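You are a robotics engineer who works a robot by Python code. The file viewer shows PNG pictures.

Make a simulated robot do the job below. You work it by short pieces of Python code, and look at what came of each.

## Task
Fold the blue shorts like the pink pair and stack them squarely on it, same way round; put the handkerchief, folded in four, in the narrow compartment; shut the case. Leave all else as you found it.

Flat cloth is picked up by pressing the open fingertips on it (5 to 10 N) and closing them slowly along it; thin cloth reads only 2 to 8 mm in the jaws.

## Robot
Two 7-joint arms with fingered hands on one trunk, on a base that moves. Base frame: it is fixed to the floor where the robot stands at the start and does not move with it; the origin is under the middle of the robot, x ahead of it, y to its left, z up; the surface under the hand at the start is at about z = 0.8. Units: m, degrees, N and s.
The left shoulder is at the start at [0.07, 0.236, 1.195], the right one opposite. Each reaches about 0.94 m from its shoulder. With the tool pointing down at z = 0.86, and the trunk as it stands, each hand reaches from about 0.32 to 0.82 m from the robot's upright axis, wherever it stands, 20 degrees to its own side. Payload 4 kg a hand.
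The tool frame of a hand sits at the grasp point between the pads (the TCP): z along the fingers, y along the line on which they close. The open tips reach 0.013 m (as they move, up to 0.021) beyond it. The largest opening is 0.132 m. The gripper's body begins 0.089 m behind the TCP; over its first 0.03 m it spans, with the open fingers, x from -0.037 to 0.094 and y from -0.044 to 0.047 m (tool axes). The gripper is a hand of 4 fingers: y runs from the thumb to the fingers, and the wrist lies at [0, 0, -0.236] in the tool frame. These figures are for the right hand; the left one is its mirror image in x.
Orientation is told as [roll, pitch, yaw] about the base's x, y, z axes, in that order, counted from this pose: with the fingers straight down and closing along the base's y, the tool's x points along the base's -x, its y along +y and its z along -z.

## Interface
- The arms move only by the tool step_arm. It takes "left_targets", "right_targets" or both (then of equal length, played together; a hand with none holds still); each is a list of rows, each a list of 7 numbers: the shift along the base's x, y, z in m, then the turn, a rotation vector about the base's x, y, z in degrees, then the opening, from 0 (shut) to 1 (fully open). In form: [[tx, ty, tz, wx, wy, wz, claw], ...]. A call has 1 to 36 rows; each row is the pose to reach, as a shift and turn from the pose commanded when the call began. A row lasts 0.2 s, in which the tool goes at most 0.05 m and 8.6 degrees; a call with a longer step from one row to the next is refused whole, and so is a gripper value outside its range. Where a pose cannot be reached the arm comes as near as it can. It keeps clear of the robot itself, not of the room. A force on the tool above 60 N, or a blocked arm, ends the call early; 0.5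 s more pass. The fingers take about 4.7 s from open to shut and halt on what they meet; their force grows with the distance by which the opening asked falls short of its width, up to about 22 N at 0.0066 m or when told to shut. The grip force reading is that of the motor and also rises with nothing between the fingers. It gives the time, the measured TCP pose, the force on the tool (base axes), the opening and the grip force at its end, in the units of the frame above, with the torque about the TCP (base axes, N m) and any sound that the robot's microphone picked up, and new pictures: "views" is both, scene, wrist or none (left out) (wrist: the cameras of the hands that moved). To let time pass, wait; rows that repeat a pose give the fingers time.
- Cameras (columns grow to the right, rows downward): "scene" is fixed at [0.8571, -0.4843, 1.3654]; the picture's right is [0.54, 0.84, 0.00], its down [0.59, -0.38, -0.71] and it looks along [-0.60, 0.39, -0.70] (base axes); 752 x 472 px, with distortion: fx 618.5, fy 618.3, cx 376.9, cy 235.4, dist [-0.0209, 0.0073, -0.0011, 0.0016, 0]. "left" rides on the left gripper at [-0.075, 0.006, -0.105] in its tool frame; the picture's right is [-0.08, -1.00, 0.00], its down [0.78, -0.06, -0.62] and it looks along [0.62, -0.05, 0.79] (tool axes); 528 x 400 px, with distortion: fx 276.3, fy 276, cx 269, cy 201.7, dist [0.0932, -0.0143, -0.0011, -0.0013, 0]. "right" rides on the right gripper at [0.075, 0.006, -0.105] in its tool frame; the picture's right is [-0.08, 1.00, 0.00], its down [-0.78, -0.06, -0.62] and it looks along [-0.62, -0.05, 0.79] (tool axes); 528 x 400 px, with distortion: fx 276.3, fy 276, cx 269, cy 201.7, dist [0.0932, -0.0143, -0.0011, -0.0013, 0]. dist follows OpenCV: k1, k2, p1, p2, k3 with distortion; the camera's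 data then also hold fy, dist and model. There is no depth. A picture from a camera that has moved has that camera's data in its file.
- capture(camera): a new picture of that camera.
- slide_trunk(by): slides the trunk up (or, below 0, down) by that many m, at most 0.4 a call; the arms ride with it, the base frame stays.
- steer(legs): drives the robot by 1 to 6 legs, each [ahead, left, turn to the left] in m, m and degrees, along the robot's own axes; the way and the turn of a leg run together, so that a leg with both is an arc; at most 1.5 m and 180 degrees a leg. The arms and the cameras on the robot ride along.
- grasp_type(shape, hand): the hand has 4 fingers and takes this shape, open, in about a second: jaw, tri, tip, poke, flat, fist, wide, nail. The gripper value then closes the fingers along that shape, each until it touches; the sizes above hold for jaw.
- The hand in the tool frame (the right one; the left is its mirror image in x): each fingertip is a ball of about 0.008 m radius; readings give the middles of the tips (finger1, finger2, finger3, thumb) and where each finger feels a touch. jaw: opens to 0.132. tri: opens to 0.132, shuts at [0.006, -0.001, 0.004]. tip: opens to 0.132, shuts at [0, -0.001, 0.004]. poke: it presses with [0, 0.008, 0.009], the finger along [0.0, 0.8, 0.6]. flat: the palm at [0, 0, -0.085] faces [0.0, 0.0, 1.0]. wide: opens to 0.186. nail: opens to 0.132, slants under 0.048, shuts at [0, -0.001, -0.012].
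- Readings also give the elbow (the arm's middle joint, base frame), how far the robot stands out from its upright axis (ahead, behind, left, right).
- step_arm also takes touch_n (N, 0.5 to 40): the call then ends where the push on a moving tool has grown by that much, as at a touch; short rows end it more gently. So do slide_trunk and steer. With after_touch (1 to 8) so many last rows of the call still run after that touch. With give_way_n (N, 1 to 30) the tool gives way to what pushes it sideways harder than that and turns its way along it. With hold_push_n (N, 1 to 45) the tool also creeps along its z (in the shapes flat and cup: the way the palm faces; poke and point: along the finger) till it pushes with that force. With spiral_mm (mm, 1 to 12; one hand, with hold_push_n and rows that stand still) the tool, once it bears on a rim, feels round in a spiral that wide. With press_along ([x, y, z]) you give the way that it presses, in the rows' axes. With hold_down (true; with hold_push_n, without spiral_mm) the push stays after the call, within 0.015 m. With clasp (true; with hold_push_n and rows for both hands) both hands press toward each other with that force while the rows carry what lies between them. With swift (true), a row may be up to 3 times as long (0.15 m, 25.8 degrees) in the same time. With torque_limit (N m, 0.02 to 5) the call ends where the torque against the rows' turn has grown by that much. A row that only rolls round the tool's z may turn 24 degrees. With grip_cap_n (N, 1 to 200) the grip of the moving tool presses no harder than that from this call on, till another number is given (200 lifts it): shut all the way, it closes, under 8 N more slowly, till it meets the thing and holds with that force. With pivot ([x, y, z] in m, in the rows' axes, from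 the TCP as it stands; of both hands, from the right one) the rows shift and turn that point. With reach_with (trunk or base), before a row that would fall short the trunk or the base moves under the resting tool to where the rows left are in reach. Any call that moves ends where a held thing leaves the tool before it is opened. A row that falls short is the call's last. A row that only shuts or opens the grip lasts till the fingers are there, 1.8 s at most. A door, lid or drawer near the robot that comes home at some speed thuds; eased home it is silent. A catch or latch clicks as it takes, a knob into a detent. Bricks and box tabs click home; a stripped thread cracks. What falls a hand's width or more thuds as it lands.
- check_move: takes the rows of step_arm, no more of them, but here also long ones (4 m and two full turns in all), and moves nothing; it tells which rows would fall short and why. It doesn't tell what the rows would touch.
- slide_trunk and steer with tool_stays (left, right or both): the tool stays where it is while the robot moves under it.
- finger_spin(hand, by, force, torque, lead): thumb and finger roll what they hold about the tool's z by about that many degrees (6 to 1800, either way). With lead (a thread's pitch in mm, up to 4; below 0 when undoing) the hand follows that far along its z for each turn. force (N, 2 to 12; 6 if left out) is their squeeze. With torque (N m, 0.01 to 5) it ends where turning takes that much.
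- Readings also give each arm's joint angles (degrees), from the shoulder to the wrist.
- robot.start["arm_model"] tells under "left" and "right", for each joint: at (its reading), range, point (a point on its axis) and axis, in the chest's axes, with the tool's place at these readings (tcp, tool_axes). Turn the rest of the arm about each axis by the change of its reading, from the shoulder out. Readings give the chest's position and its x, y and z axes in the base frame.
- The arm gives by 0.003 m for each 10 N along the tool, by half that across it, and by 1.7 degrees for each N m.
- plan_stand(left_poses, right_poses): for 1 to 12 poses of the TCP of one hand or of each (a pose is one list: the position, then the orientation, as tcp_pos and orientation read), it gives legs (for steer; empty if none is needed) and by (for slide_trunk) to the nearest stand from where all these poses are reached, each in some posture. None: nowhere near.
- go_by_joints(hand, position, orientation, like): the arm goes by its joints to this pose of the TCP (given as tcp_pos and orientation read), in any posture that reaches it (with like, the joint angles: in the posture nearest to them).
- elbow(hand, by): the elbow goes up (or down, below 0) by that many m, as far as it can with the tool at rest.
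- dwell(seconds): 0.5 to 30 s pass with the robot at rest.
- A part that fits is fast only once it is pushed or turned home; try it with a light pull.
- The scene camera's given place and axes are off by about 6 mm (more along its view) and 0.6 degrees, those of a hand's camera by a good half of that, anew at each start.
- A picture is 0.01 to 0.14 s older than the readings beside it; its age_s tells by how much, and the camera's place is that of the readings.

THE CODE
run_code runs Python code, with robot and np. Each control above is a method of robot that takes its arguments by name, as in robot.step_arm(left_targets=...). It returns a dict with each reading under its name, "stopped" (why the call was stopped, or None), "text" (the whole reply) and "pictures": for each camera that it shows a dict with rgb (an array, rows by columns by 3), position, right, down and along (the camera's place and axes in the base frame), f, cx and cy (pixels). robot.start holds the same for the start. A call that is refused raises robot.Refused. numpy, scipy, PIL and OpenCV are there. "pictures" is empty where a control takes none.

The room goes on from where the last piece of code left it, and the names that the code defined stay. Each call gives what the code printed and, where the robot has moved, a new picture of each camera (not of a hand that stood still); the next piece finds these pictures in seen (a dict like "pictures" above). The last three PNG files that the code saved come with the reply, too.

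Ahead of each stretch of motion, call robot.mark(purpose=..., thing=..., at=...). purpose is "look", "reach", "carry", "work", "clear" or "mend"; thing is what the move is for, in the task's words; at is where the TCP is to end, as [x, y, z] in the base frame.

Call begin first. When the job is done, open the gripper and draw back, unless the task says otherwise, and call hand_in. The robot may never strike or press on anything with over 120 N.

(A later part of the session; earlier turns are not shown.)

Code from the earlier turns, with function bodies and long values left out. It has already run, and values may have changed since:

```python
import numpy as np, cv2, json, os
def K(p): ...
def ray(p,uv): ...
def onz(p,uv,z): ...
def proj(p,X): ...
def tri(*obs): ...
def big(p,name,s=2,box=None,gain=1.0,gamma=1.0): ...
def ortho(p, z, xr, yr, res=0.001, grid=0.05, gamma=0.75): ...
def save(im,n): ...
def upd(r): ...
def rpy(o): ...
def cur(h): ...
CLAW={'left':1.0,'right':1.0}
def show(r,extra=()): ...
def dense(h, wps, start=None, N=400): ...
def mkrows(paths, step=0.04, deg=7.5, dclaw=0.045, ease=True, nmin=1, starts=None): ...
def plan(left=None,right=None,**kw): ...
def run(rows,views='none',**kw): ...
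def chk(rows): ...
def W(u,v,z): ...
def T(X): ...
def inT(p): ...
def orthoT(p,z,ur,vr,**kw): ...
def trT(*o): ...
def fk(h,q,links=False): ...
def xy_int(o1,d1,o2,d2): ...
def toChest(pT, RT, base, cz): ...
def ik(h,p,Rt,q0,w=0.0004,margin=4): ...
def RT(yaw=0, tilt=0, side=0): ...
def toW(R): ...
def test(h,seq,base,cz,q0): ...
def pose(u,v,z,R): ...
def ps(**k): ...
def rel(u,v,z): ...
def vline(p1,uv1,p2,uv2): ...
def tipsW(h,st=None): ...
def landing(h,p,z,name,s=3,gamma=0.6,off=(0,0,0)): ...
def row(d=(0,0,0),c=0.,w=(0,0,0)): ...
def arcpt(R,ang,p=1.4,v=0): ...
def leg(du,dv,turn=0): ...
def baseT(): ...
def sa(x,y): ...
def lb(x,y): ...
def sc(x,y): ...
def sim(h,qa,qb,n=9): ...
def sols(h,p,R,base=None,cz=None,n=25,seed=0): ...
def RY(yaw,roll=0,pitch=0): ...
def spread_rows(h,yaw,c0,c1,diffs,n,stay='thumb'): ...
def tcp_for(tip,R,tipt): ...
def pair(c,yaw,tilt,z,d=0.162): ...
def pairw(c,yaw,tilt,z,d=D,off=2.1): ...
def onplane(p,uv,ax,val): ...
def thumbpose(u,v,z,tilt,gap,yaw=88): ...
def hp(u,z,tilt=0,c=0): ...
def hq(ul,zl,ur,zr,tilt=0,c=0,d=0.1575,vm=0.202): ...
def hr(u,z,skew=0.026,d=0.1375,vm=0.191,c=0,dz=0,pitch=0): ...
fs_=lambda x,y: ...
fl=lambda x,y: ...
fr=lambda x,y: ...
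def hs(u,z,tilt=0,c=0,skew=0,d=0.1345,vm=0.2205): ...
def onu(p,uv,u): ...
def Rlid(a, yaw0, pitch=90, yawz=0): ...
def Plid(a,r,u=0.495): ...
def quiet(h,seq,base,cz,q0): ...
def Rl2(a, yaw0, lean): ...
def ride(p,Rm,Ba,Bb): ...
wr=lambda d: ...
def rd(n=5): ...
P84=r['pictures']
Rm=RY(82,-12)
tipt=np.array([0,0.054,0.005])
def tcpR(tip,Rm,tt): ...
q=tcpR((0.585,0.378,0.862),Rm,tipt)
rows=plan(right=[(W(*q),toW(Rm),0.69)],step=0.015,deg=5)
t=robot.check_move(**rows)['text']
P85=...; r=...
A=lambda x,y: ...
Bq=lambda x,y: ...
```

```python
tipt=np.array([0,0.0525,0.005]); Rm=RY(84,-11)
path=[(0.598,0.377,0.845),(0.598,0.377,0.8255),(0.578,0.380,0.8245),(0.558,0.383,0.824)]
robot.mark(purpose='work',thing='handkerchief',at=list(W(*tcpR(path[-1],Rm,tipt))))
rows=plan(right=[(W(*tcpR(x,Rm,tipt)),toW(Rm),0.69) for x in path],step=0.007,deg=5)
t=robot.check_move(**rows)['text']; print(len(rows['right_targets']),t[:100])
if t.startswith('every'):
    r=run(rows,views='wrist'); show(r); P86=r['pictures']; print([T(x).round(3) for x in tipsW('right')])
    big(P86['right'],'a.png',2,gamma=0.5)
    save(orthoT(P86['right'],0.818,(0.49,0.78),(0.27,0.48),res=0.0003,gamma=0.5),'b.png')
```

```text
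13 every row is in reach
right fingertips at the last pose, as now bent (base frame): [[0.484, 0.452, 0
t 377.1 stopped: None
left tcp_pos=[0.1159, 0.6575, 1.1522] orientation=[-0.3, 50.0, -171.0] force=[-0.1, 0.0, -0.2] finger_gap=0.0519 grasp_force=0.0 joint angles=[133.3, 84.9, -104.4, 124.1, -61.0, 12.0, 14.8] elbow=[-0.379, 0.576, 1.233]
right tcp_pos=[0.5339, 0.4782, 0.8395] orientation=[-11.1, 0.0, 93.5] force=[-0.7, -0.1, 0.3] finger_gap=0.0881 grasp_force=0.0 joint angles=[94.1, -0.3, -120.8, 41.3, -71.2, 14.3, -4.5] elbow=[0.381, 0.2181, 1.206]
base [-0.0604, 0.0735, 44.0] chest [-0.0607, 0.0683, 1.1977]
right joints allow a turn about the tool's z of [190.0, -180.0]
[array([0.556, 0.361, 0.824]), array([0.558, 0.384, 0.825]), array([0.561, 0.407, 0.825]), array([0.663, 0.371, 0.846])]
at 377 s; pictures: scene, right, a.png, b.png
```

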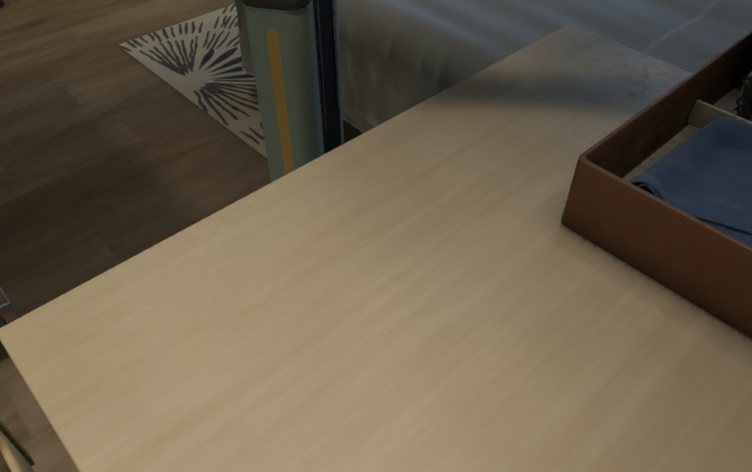

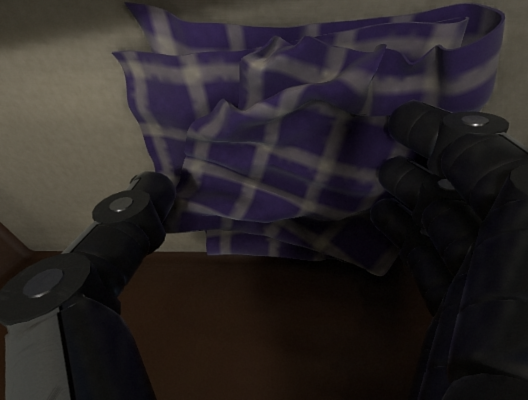

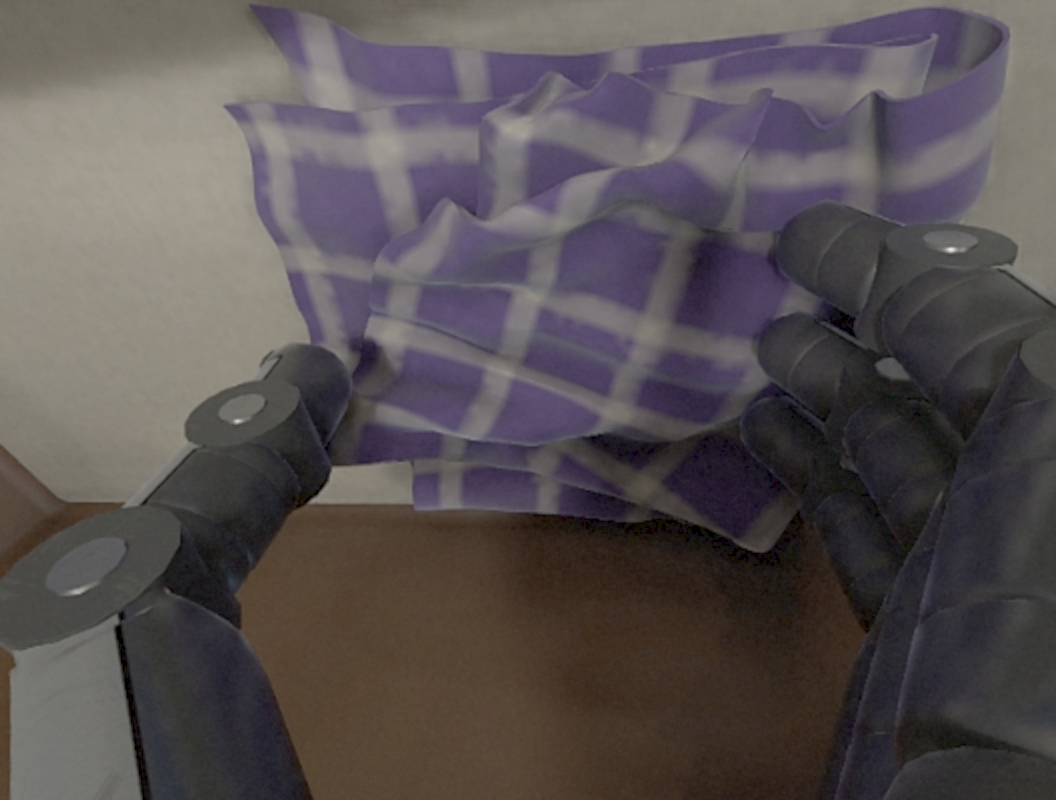

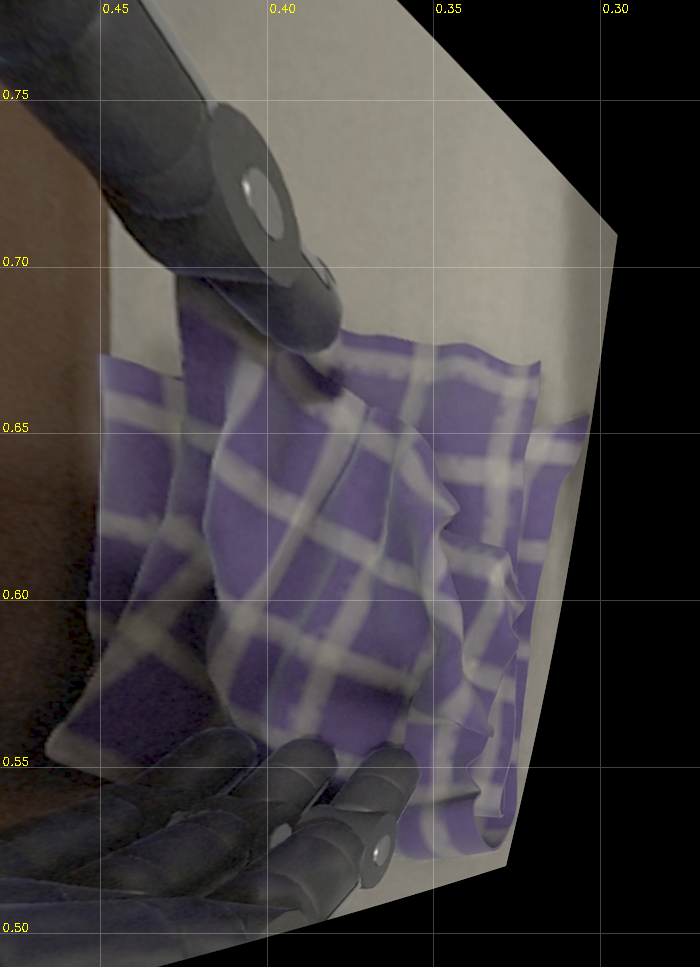

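```python
robot.mark(purpose='clear',thing='handkerchief',at=list(W(0.60,0.368,0.895)))
p=T(cur('right')[0])
rows=plan(right=[(W(p[0],p[1],0.868),None,0.67),(W(0.602,0.368,0.898),toW(RY(80,-5)),0.6)],step=0.014,deg=5)
r=run(rows,views='wrist'); show(r); P87=r['pictures']; P87.update(robot.capture(camera='left')['pictures'])
big(P87['right'],'a.png',3.5,box=(110,0,460,260),gamma=0.5)
save(orthoT(P87['right'],0.820,(0.49,0.75),(0.27,0.48),res=0.00025,gamma=0.5),'b.png')
```

```text
t 378.9 stopped: None
left tcp_pos=[0.116, 0.6577, 1.1521] orientation=[-0.3, 50.0, -171.0] force=[0.3, 0.3, -0.2] finger_gap=0.0519 grasp_force=0.2 joint angles=[133.3, 84.9, -104.4, 124.1, -61.0, 11.9, 14.7] elbow=[-0.379, 0.5759, 1.234]
right tcp_pos=[0.5282, 0.4668, 0.8976] orientation=[-4.8, 0.2, 90.2] force=[-0.8, 0.2, 0.4] finger_gap=0.0775 grasp_force=0.0 joint angles=[100.1, 0.6, -122.4, 41.2, -75.7, 25.8, -4.5] elbow=[0.3826, 0.2119, 1.242]
base [-0.0604, 0.0735, 44.0] chest [-0.0606, 0.0682, 1.1985]
right joints allow a turn about the tool's z of [180.0, -190.0]
at 379 s; pictures: scene, right, a.png, b.png
```

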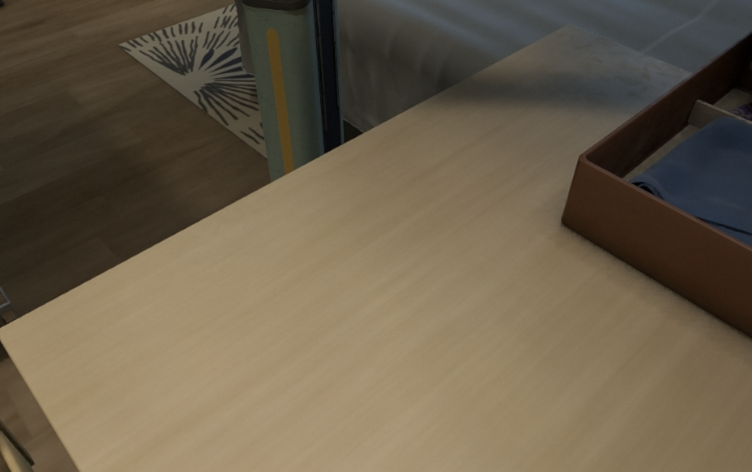

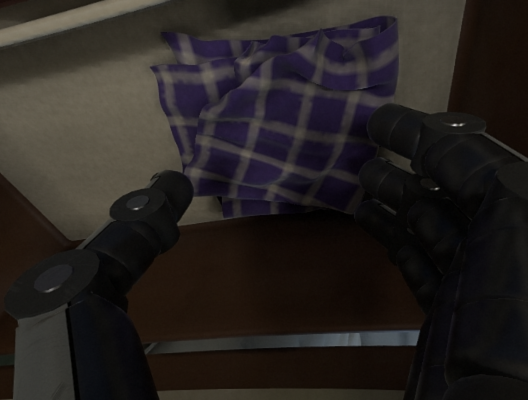

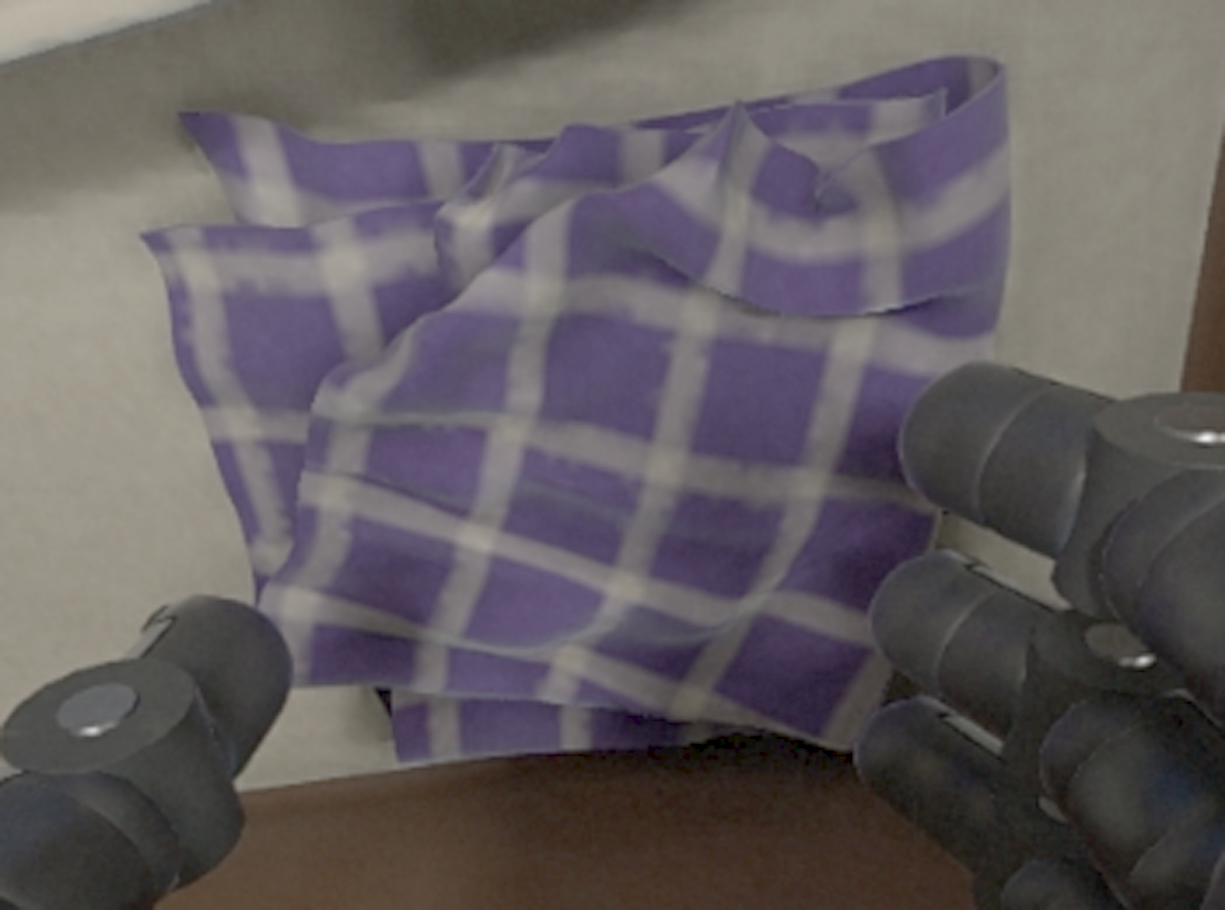

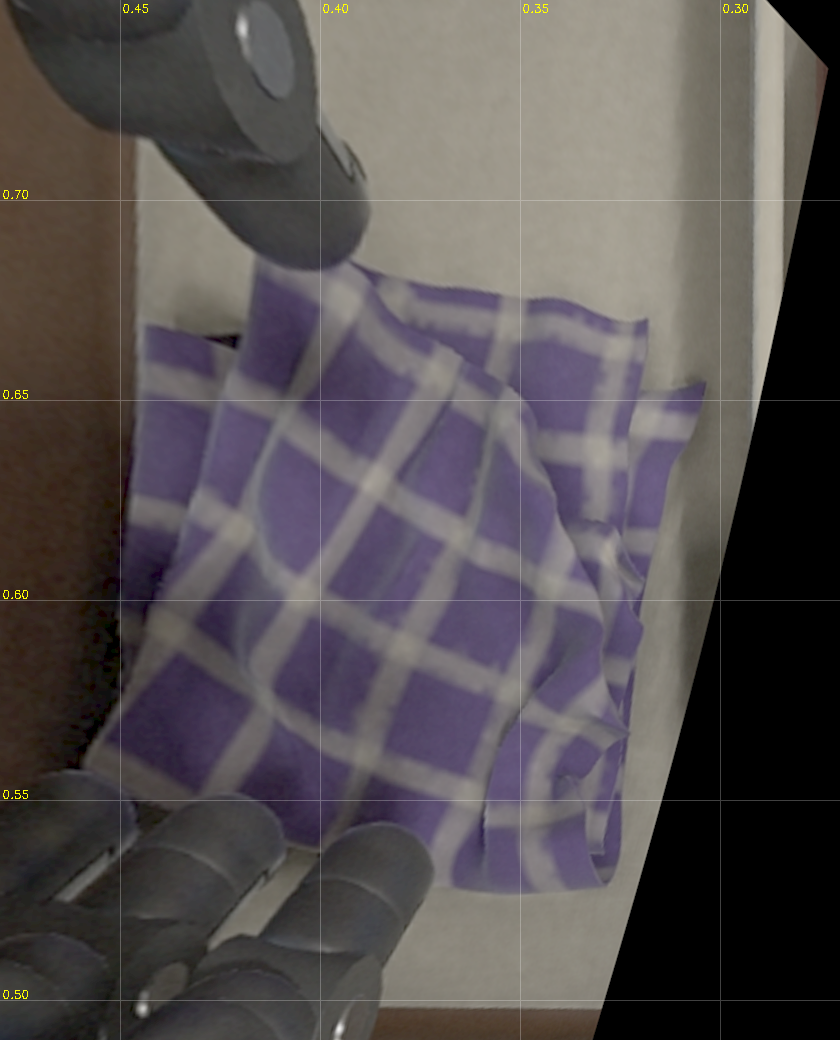

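```python
Rm=RY(76,-2); tipt=np.array([0,0.028,0.0048]); dth=np.array([np.cos(np.radians(-14)),np.sin(np.radians(-14)),0])
q1=tcpR((0.547,0.342,0.868),Rm,tipt); q2=tcpR((0.547,0.342,0.829),Rm,tipt); print(q1,q2)
robot.mark(purpose='work',thing='handkerchief',at=list(W(*q2)))
rows=plan(right=[(W(0.588,0.35,0.888),toW(RY(78,-3)),0.42),(W(*q1),toW(Rm),0.295)],step=0.012,deg=5)
t=robot.check_move(**rows)['text']; print(t[:100])
r=run(rows,views='wrist'); show(r); print([T(x).round(3) for x in tipsW('right')])
landing('right',r['pictures']['right'],0.822,'a.png',s=2); P88=r['pictures']
```

```text
[0.57398919 0.33527084 0.87377426] [0.57398919 0.33527084 0.83477426]
every row is in reach
right fingertips at the last pose, as now bent (base frame): [[0.46, 0.41, 0.8
t 381.0 stopped: None
left tcp_pos=[0.1158, 0.658, 1.1519] orientation=[-0.3, 50.0, -171.0] force=[0.3, 0.3, -0.3] finger_gap=0.0519 grasp_force=0.0 joint angles=[133.2, 84.9, -104.4, 124.1, -60.9, 11.9, 14.6] elbow=[-0.3791, 0.575, 1.234]
right tcp_pos=[0.5068, 0.4301, 0.8739] orientation=[-2.3, 0.1, 86.0] force=[-0.9, 0.1, 0.2] finger_gap=0.04 grasp_force=7.3 joint angles=[100.4, 10.9, -117.4, 59.6, -73.7, 19.2, 7.3] elbow=[0.424, 0.167, 1.2461]
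base [-0.0604, 0.0735, 44.0] chest [-0.0607, 0.0681, 1.1987]
right joints allow a turn about the tool's z of [170.0, -200.0]
[array([0.541, 0.32 , 0.868]), array([0.548, 0.342, 0.867]), array([0.553, 0.364, 0.868]), array([0.601, 0.329, 0.872])]
at 381 s; pictures: scene, right, a.png
```

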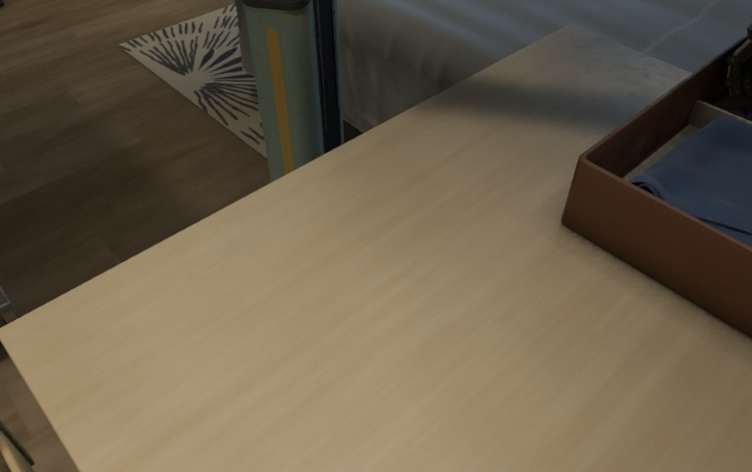

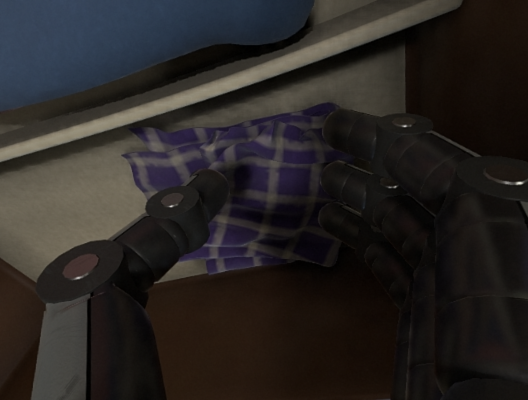

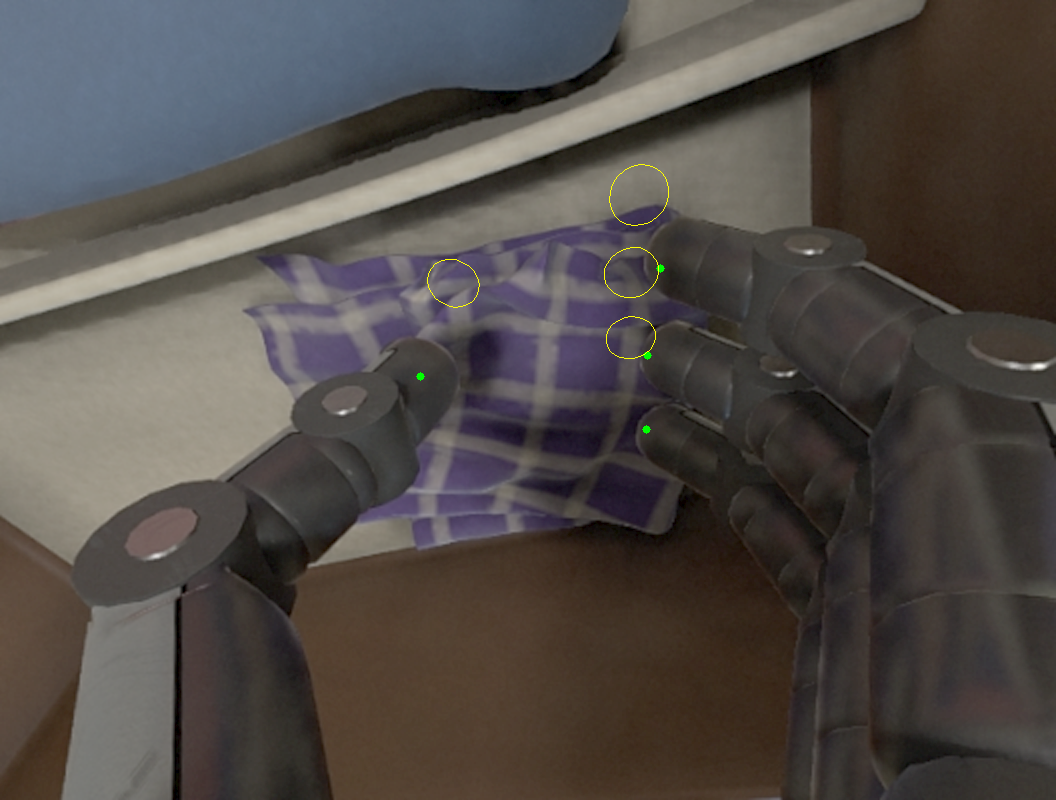

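```python
r=run(plan(right=[(W(q2[0],q2[1]+0.001,q2[2]-0.002),None,0.295)],step=0.012))
r=robot.step_arm(right_targets=[row((0,0,-0.003),0.295)]*5,hold_push_n=4,views='wrist'); upd(r); show(r); print([T(x).round(3) for x in tipsW('right')], r['right_torque'])
big(r['pictures']['right'],'a.png',2,gamma=0.5)
cl=[0.33,0.365,0.40,0.435,0.47,0.505,0.54,0.575,0.575]
r=robot.step_arm(right_targets=[row(tuple(dth*(c-0.295)*0.066),c) for c in cl],hold_push_n=4,views='wrist'); upd(r); CLAW['right']=0.575; show(r); print([T(x).round(3) for x in tipsW('right')], r['right_torque'])
P89=r['pictures']; big(P89['right'],'b.png',2,gamma=0.5)
```

```text
t 383.7 stopped: None
left tcp_pos=[0.1158, 0.6575, 1.1521] orientation=[-0.3, 50.0, -171.1] force=[0.4, 0.3, -0.1] finger_gap=0.0519 grasp_force=0.0 joint angles=[133.2, 84.9, -104.5, 124.0, -60.9, 11.9, 14.6] elbow=[-0.379, 0.576, 1.2341]
right tcp_pos=[0.5073, 0.4315, 0.8273] orientation=[-2.1, -0.1, 86.1] force=[-1.0, -0.5, 3.2] finger_gap=0.0376 grasp_force=0.0 joint angles=[95.6, 10.0, -118.3, 56.8, -70.2, 17.1, 6.7] elbow=[0.4231, 0.1729, 1.2172]
base [-0.0604, 0.0735, 44.0] chest [-0.0612, 0.0675, 1.1985]
left_mean force [0.31, 0.26, -0.19]
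right_mean force [-0.95, -0.56, 3.01]
right joints allow a turn about the tool's z of [170.0, -200.0]
[array([0.542, 0.321, 0.82 ]), array([0.548, 0.343, 0.821]), array([0.554, 0.365, 0.821]), array([0.603, 0.33 , 0.824])] [0.04, -0.09, 0.01]
t 386.2 stopped: None
left tcp_pos=[0.1158, 0.6575, 1.1522] orientation=[-0.3, 50.0, -171.1] force=[0.3, 0.1, -0.2] finger_gap=0.0519 grasp_force=0.0 joint angles=[133.2, 84.9, -104.4, 124.1, -60.9, 11.9, 14.6] elbow=[-0.3789, 0.5749, 1.234]
right tcp_pos=[0.5266, 0.4292, 0.8269] orientation=[-2.0, -0.1, 86.0] force=[0.0, 0.0, 4.2] finger_gap=0.0794 grasp_force=3.2 joint angles=[95.2, 9.4, -119.7, 52.5, -69.9, 19.2, 3.5] elbow=[0.422, 0.1759, 1.2139]
base [-0.0604, 0.0735, 44.0] chest [-0.061, 0.0676, 1.1985]
right joints allow a turn about the tool's z of [180.0, -190.0]
[array([0.544, 0.319, 0.82 ]), array([0.545, 0.343, 0.821]), array([0.551, 0.365, 0.82 ]), array([0.639, 0.321, 0.825])] [0.05, 0.0, -0.03]
at 386 s; pictures: scene, right, a.png, b.png
```

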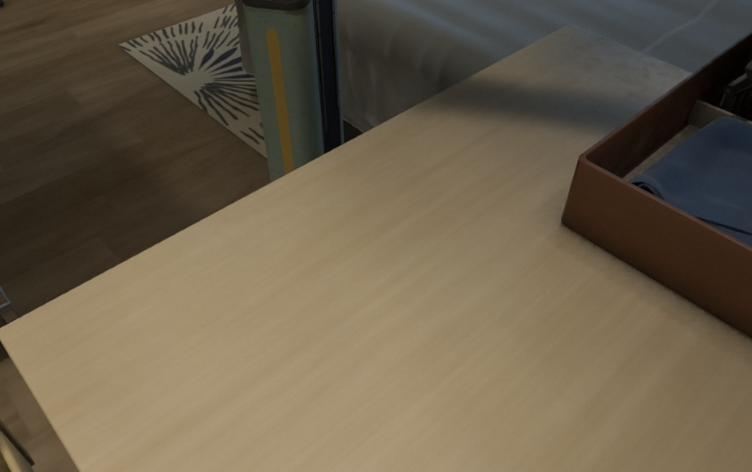

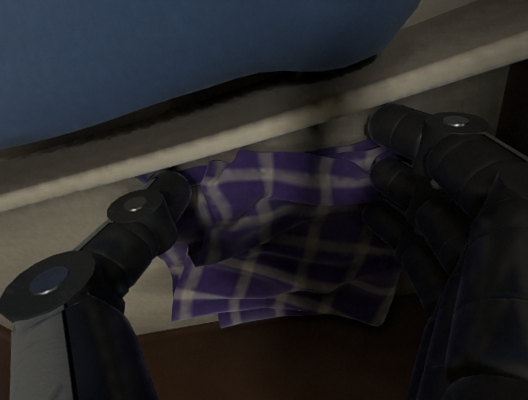

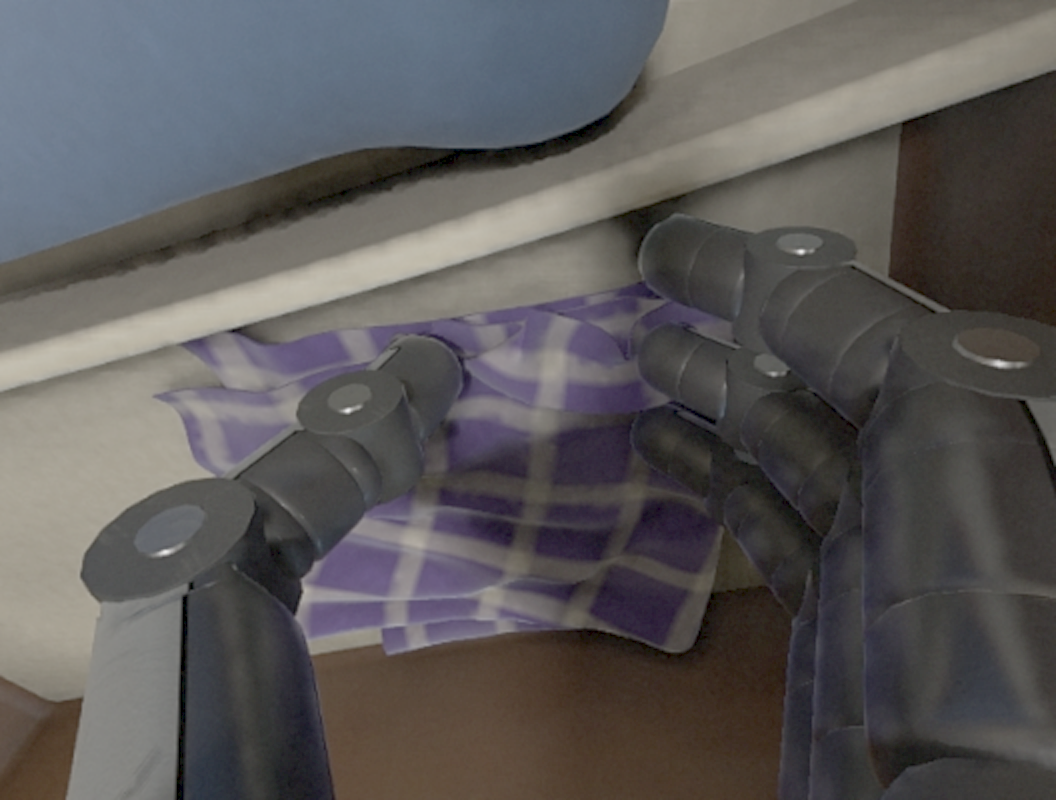

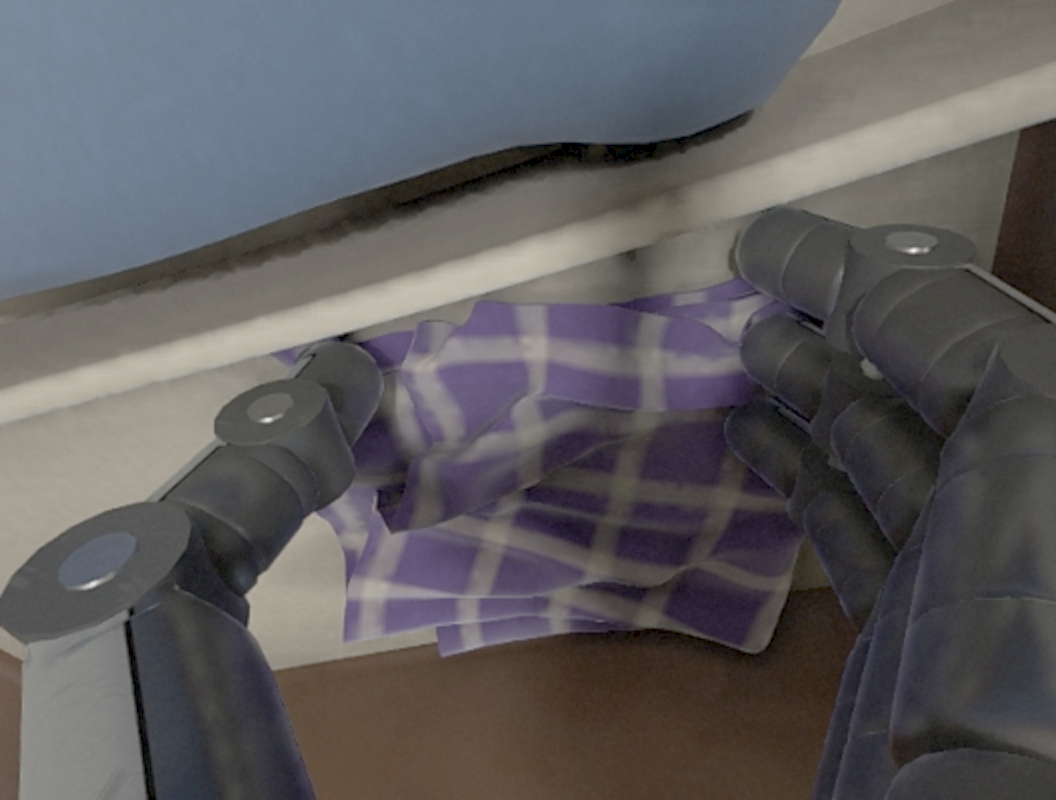

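```python
robot.mark(purpose='clear',thing='handkerchief',at=list(W(0.605,0.365,0.915)))
p=T(cur('right')[0])
rows=plan(right=[(W(p[0],p[1]+0.002,0.865),None,0.575),(W(0.605,0.365,0.915),toW(RY(80,-5)),0.62)],step=0.016,deg=5)
r=run(rows,views='wrist'); show(r); P90=r['pictures']
big(P90['right'],'a.png',3.5,box=(110,0,460,260),gamma=0.5)
save(orthoT(P90['right'],0.820,(0.49,0.75),(0.27,0.48),res=0.00025,gamma=0.5),'b.png')
```

```text
t 388.2 stopped: None
left tcp_pos=[0.116, 0.6578, 1.152] orientation=[-0.3, 50.0, -171.0] force=[0.0, -0.1, -0.2] finger_gap=0.0519 grasp_force=0.1 joint angles=[133.3, 84.9, -104.4, 124.1, -60.9, 11.9, 14.7] elbow=[-0.3789, 0.5761, 1.2342]
right tcp_pos=[0.5313, 0.4649, 0.9133] orientation=[-5.0, 0.0, 90.1] force=[-1.0, 0.0, 0.2] finger_gap=0.0802 grasp_force=0.0 joint angles=[101.8, 1.1, -122.7, 42.0, -76.3, 26.8, -4.7] elbow=[0.385, 0.209, 1.252]
base [-0.0603, 0.0735, 44.0] chest [-0.0608, 0.0683, 1.1984]
right joints allow a turn about the tool's z of [180.0, -190.0]
at 388 s; pictures: scene, right, a.png, b.png
```

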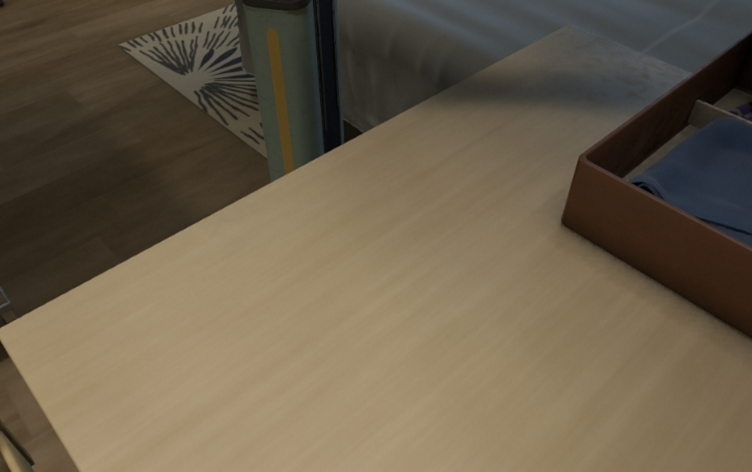

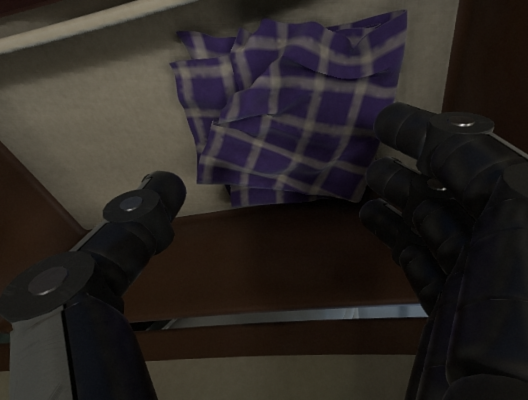

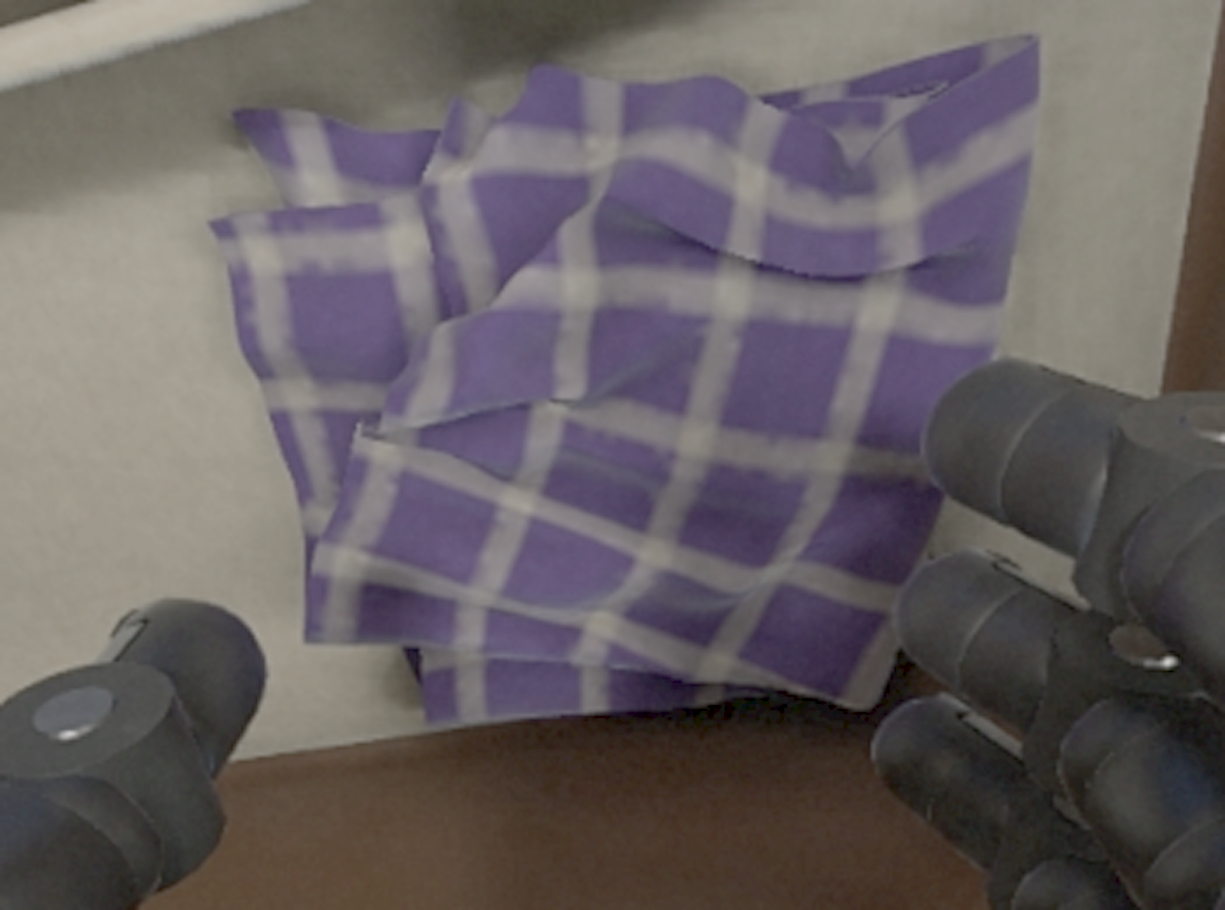

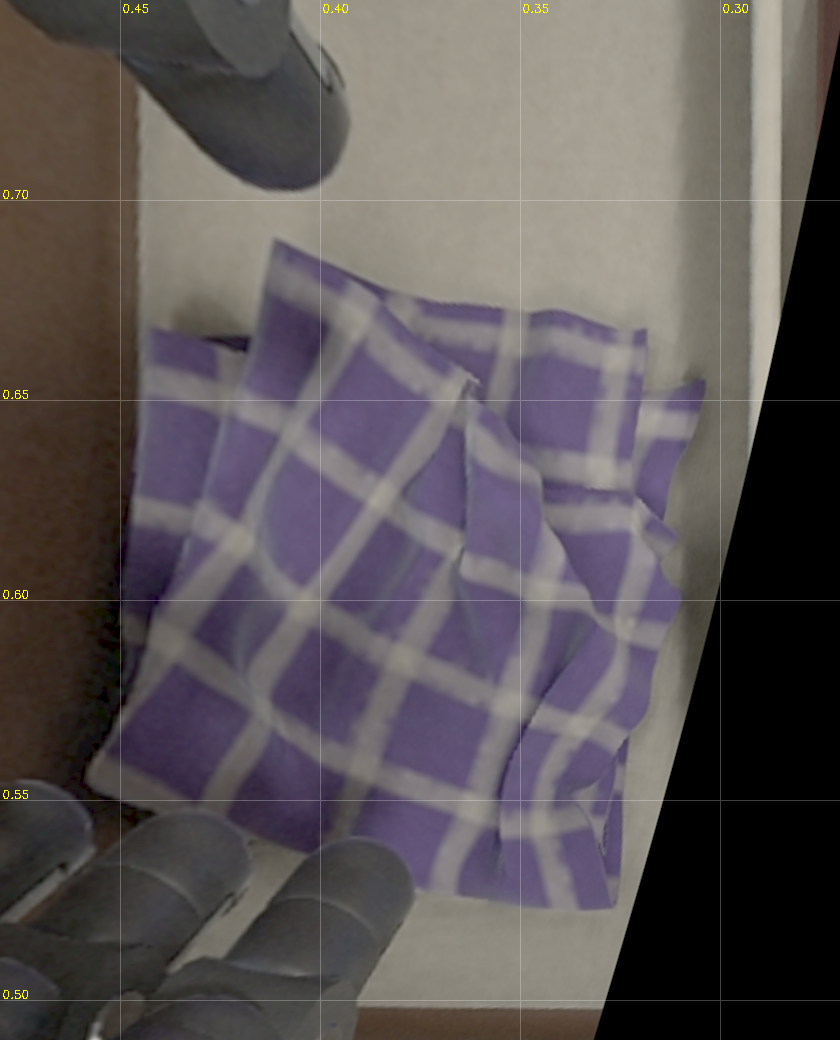

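```python
Rm=RY(84,-7); tipt=np.array([0,0.0485,0.005])
path=[(0.587,0.344,0.86),(0.588,0.344,0.8245),(0.604,0.343,0.8243),(0.621,0.342,0.8243)]
robot.mark(purpose='work',thing='handkerchief',at=list(W(*tcpR(path[-1],Rm,tipt))))
r1=plan(right=[(W(*tcpR(x,Rm,tipt)),toW(Rm),0.62) for x in path],step=0.009,deg=5)
t=robot.check_move(**r1)['text']; print(len(r1['right_targets']),t[:100])
if t.startswith('every'):
    r=run(r1,views='wrist'); show(r); P91=r['pictures']; print([T(x).round(3) for x in tipsW('right')])
    big(P91['right'],'a.png',2,gamma=0.5)
    save(orthoT(P91['right'],0.818,(0.49,0.75),(0.27,0.48),res=0.00025,gamma=0.5),'b.png')
```

```text
16 every row is in reach
right fingertips at the last pose, as now bent (base frame): [[0.554, 0.421, 0
t 392.6 stopped: None
left tcp_pos=[0.116, 0.6576, 1.1521] orientation=[-0.3, 50.0, -171.1] force=[0.2, 0.1, -0.1] finger_gap=0.0519 grasp_force=0.1 joint angles=[133.3, 84.9, -104.4, 124.1, -60.9, 11.9, 14.7] elbow=[-0.3789, 0.5749, 1.2342]
right tcp_pos=[0.5989, 0.448, 0.8348] orientation=[-7.1, -0.1, 94.2] force=[-1.0, -0.2, 0.3] finger_gap=0.0803 grasp_force=0.0 joint angles=[91.3, -2.5, -136.2, 24.5, -66.1, 34.8, -14.0] elbow=[0.3751, 0.223, 1.1831]
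base [-0.0604, 0.0735, 44.0] chest [-0.0606, 0.0681, 1.1984]
right joints allow a turn about the tool's z of [190.0, -170.0]
[array([0.619, 0.319, 0.825]), array([0.62 , 0.342, 0.824]), array([0.623, 0.365, 0.824]), array([0.717, 0.332, 0.838])]
at 393 s; pictures: scene, right, a.png, b.png
```

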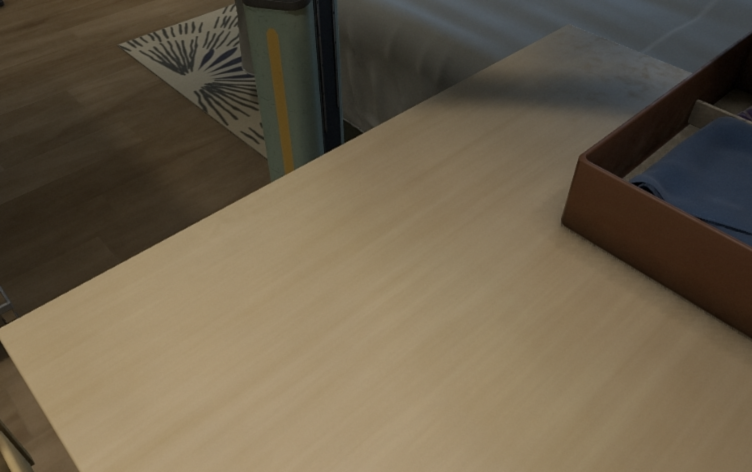

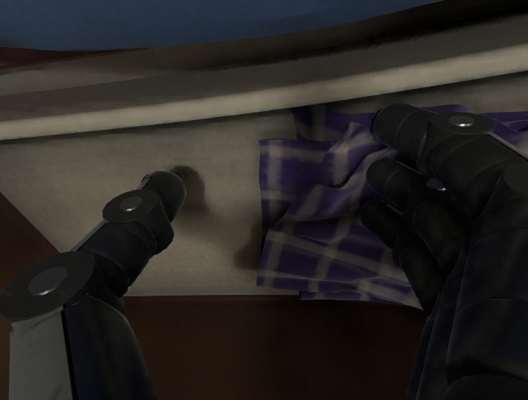

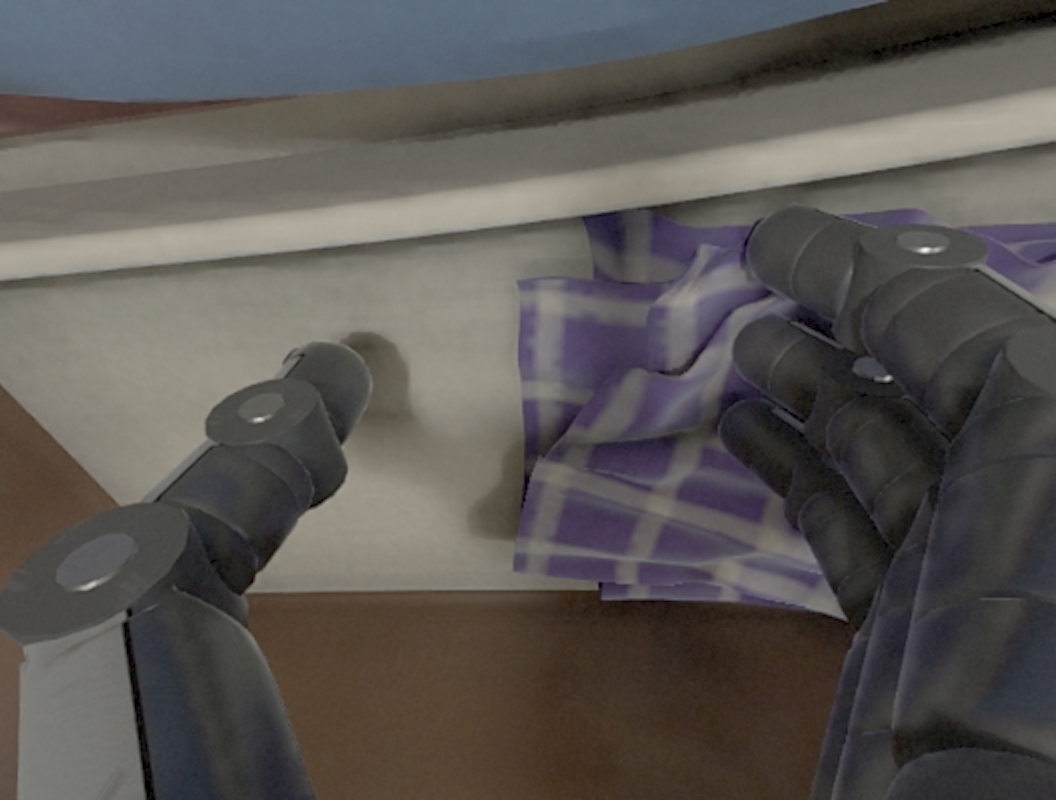

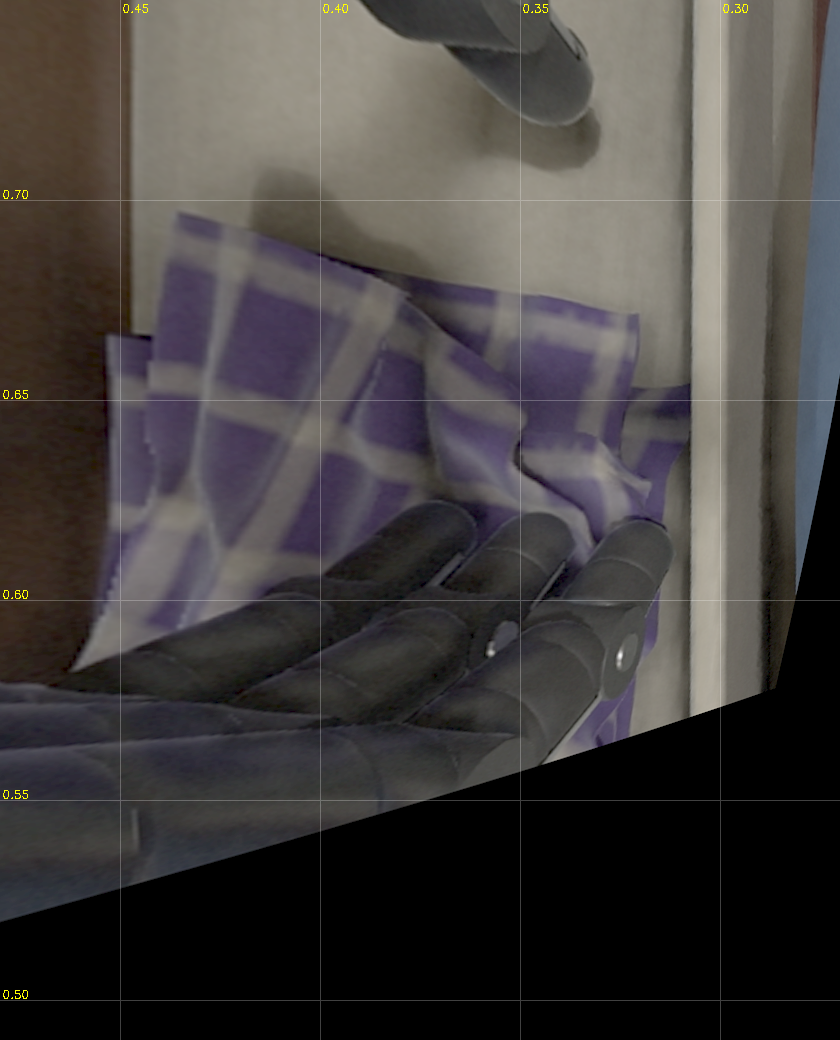

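```python
robot.mark(purpose='clear',thing='handkerchief',at=list(W(0.61,0.345,0.965)))
p=T(cur('right')[0])
rows=plan(right=[(W(p[0]-0.002,p[1]+0.002,0.865),None,0.62),(W(0.635,0.345,0.915),toW(RY(82,-7)),0.66),(W(0.61,0.345,0.965),toW(RY(76,-7)),0.72)],step=0.022,deg=5)
r=run(rows,views='wrist'); show(r); P92=r['pictures']
big(P92['right'],'a.png',3.5,box=(110,0,460,260),gamma=0.5)
save(orthoT(P92['right'],0.820,(0.49,0.75),(0.25,0.48),res=0.00025,gamma=0.5),'b.png')
```

```text
t 394.7 stopped: None
left tcp_pos=[0.1165, 0.6576, 1.1522] orientation=[-0.3, 50.0, -171.1] force=[0.2, 0.1, 0.1] finger_gap=0.0519 grasp_force=0.1 joint angles=[133.2, 84.9, -104.4, 124.1, -60.9, 11.9, 14.7] elbow=[-0.3789, 0.5759, 1.2341]
right tcp_pos=[0.5418, 0.4457, 0.9648] orientation=[-6.9, 0.2, 85.9] force=[-0.7, -0.2, 0.6] finger_gap=0.0936 grasp_force=0.2 joint angles=[109.8, 3.7, -127.0, 50.1, -76.1, 30.6, 2.4] elbow=[0.3901, 0.19, 1.298]
base [-0.0604, 0.0735, 44.0] chest [-0.0607, 0.068, 1.1982]
right joints allow a turn about the tool's z of [170.0, -190.0]
at 395 s; pictures: scene, right, a.png, b.png
```

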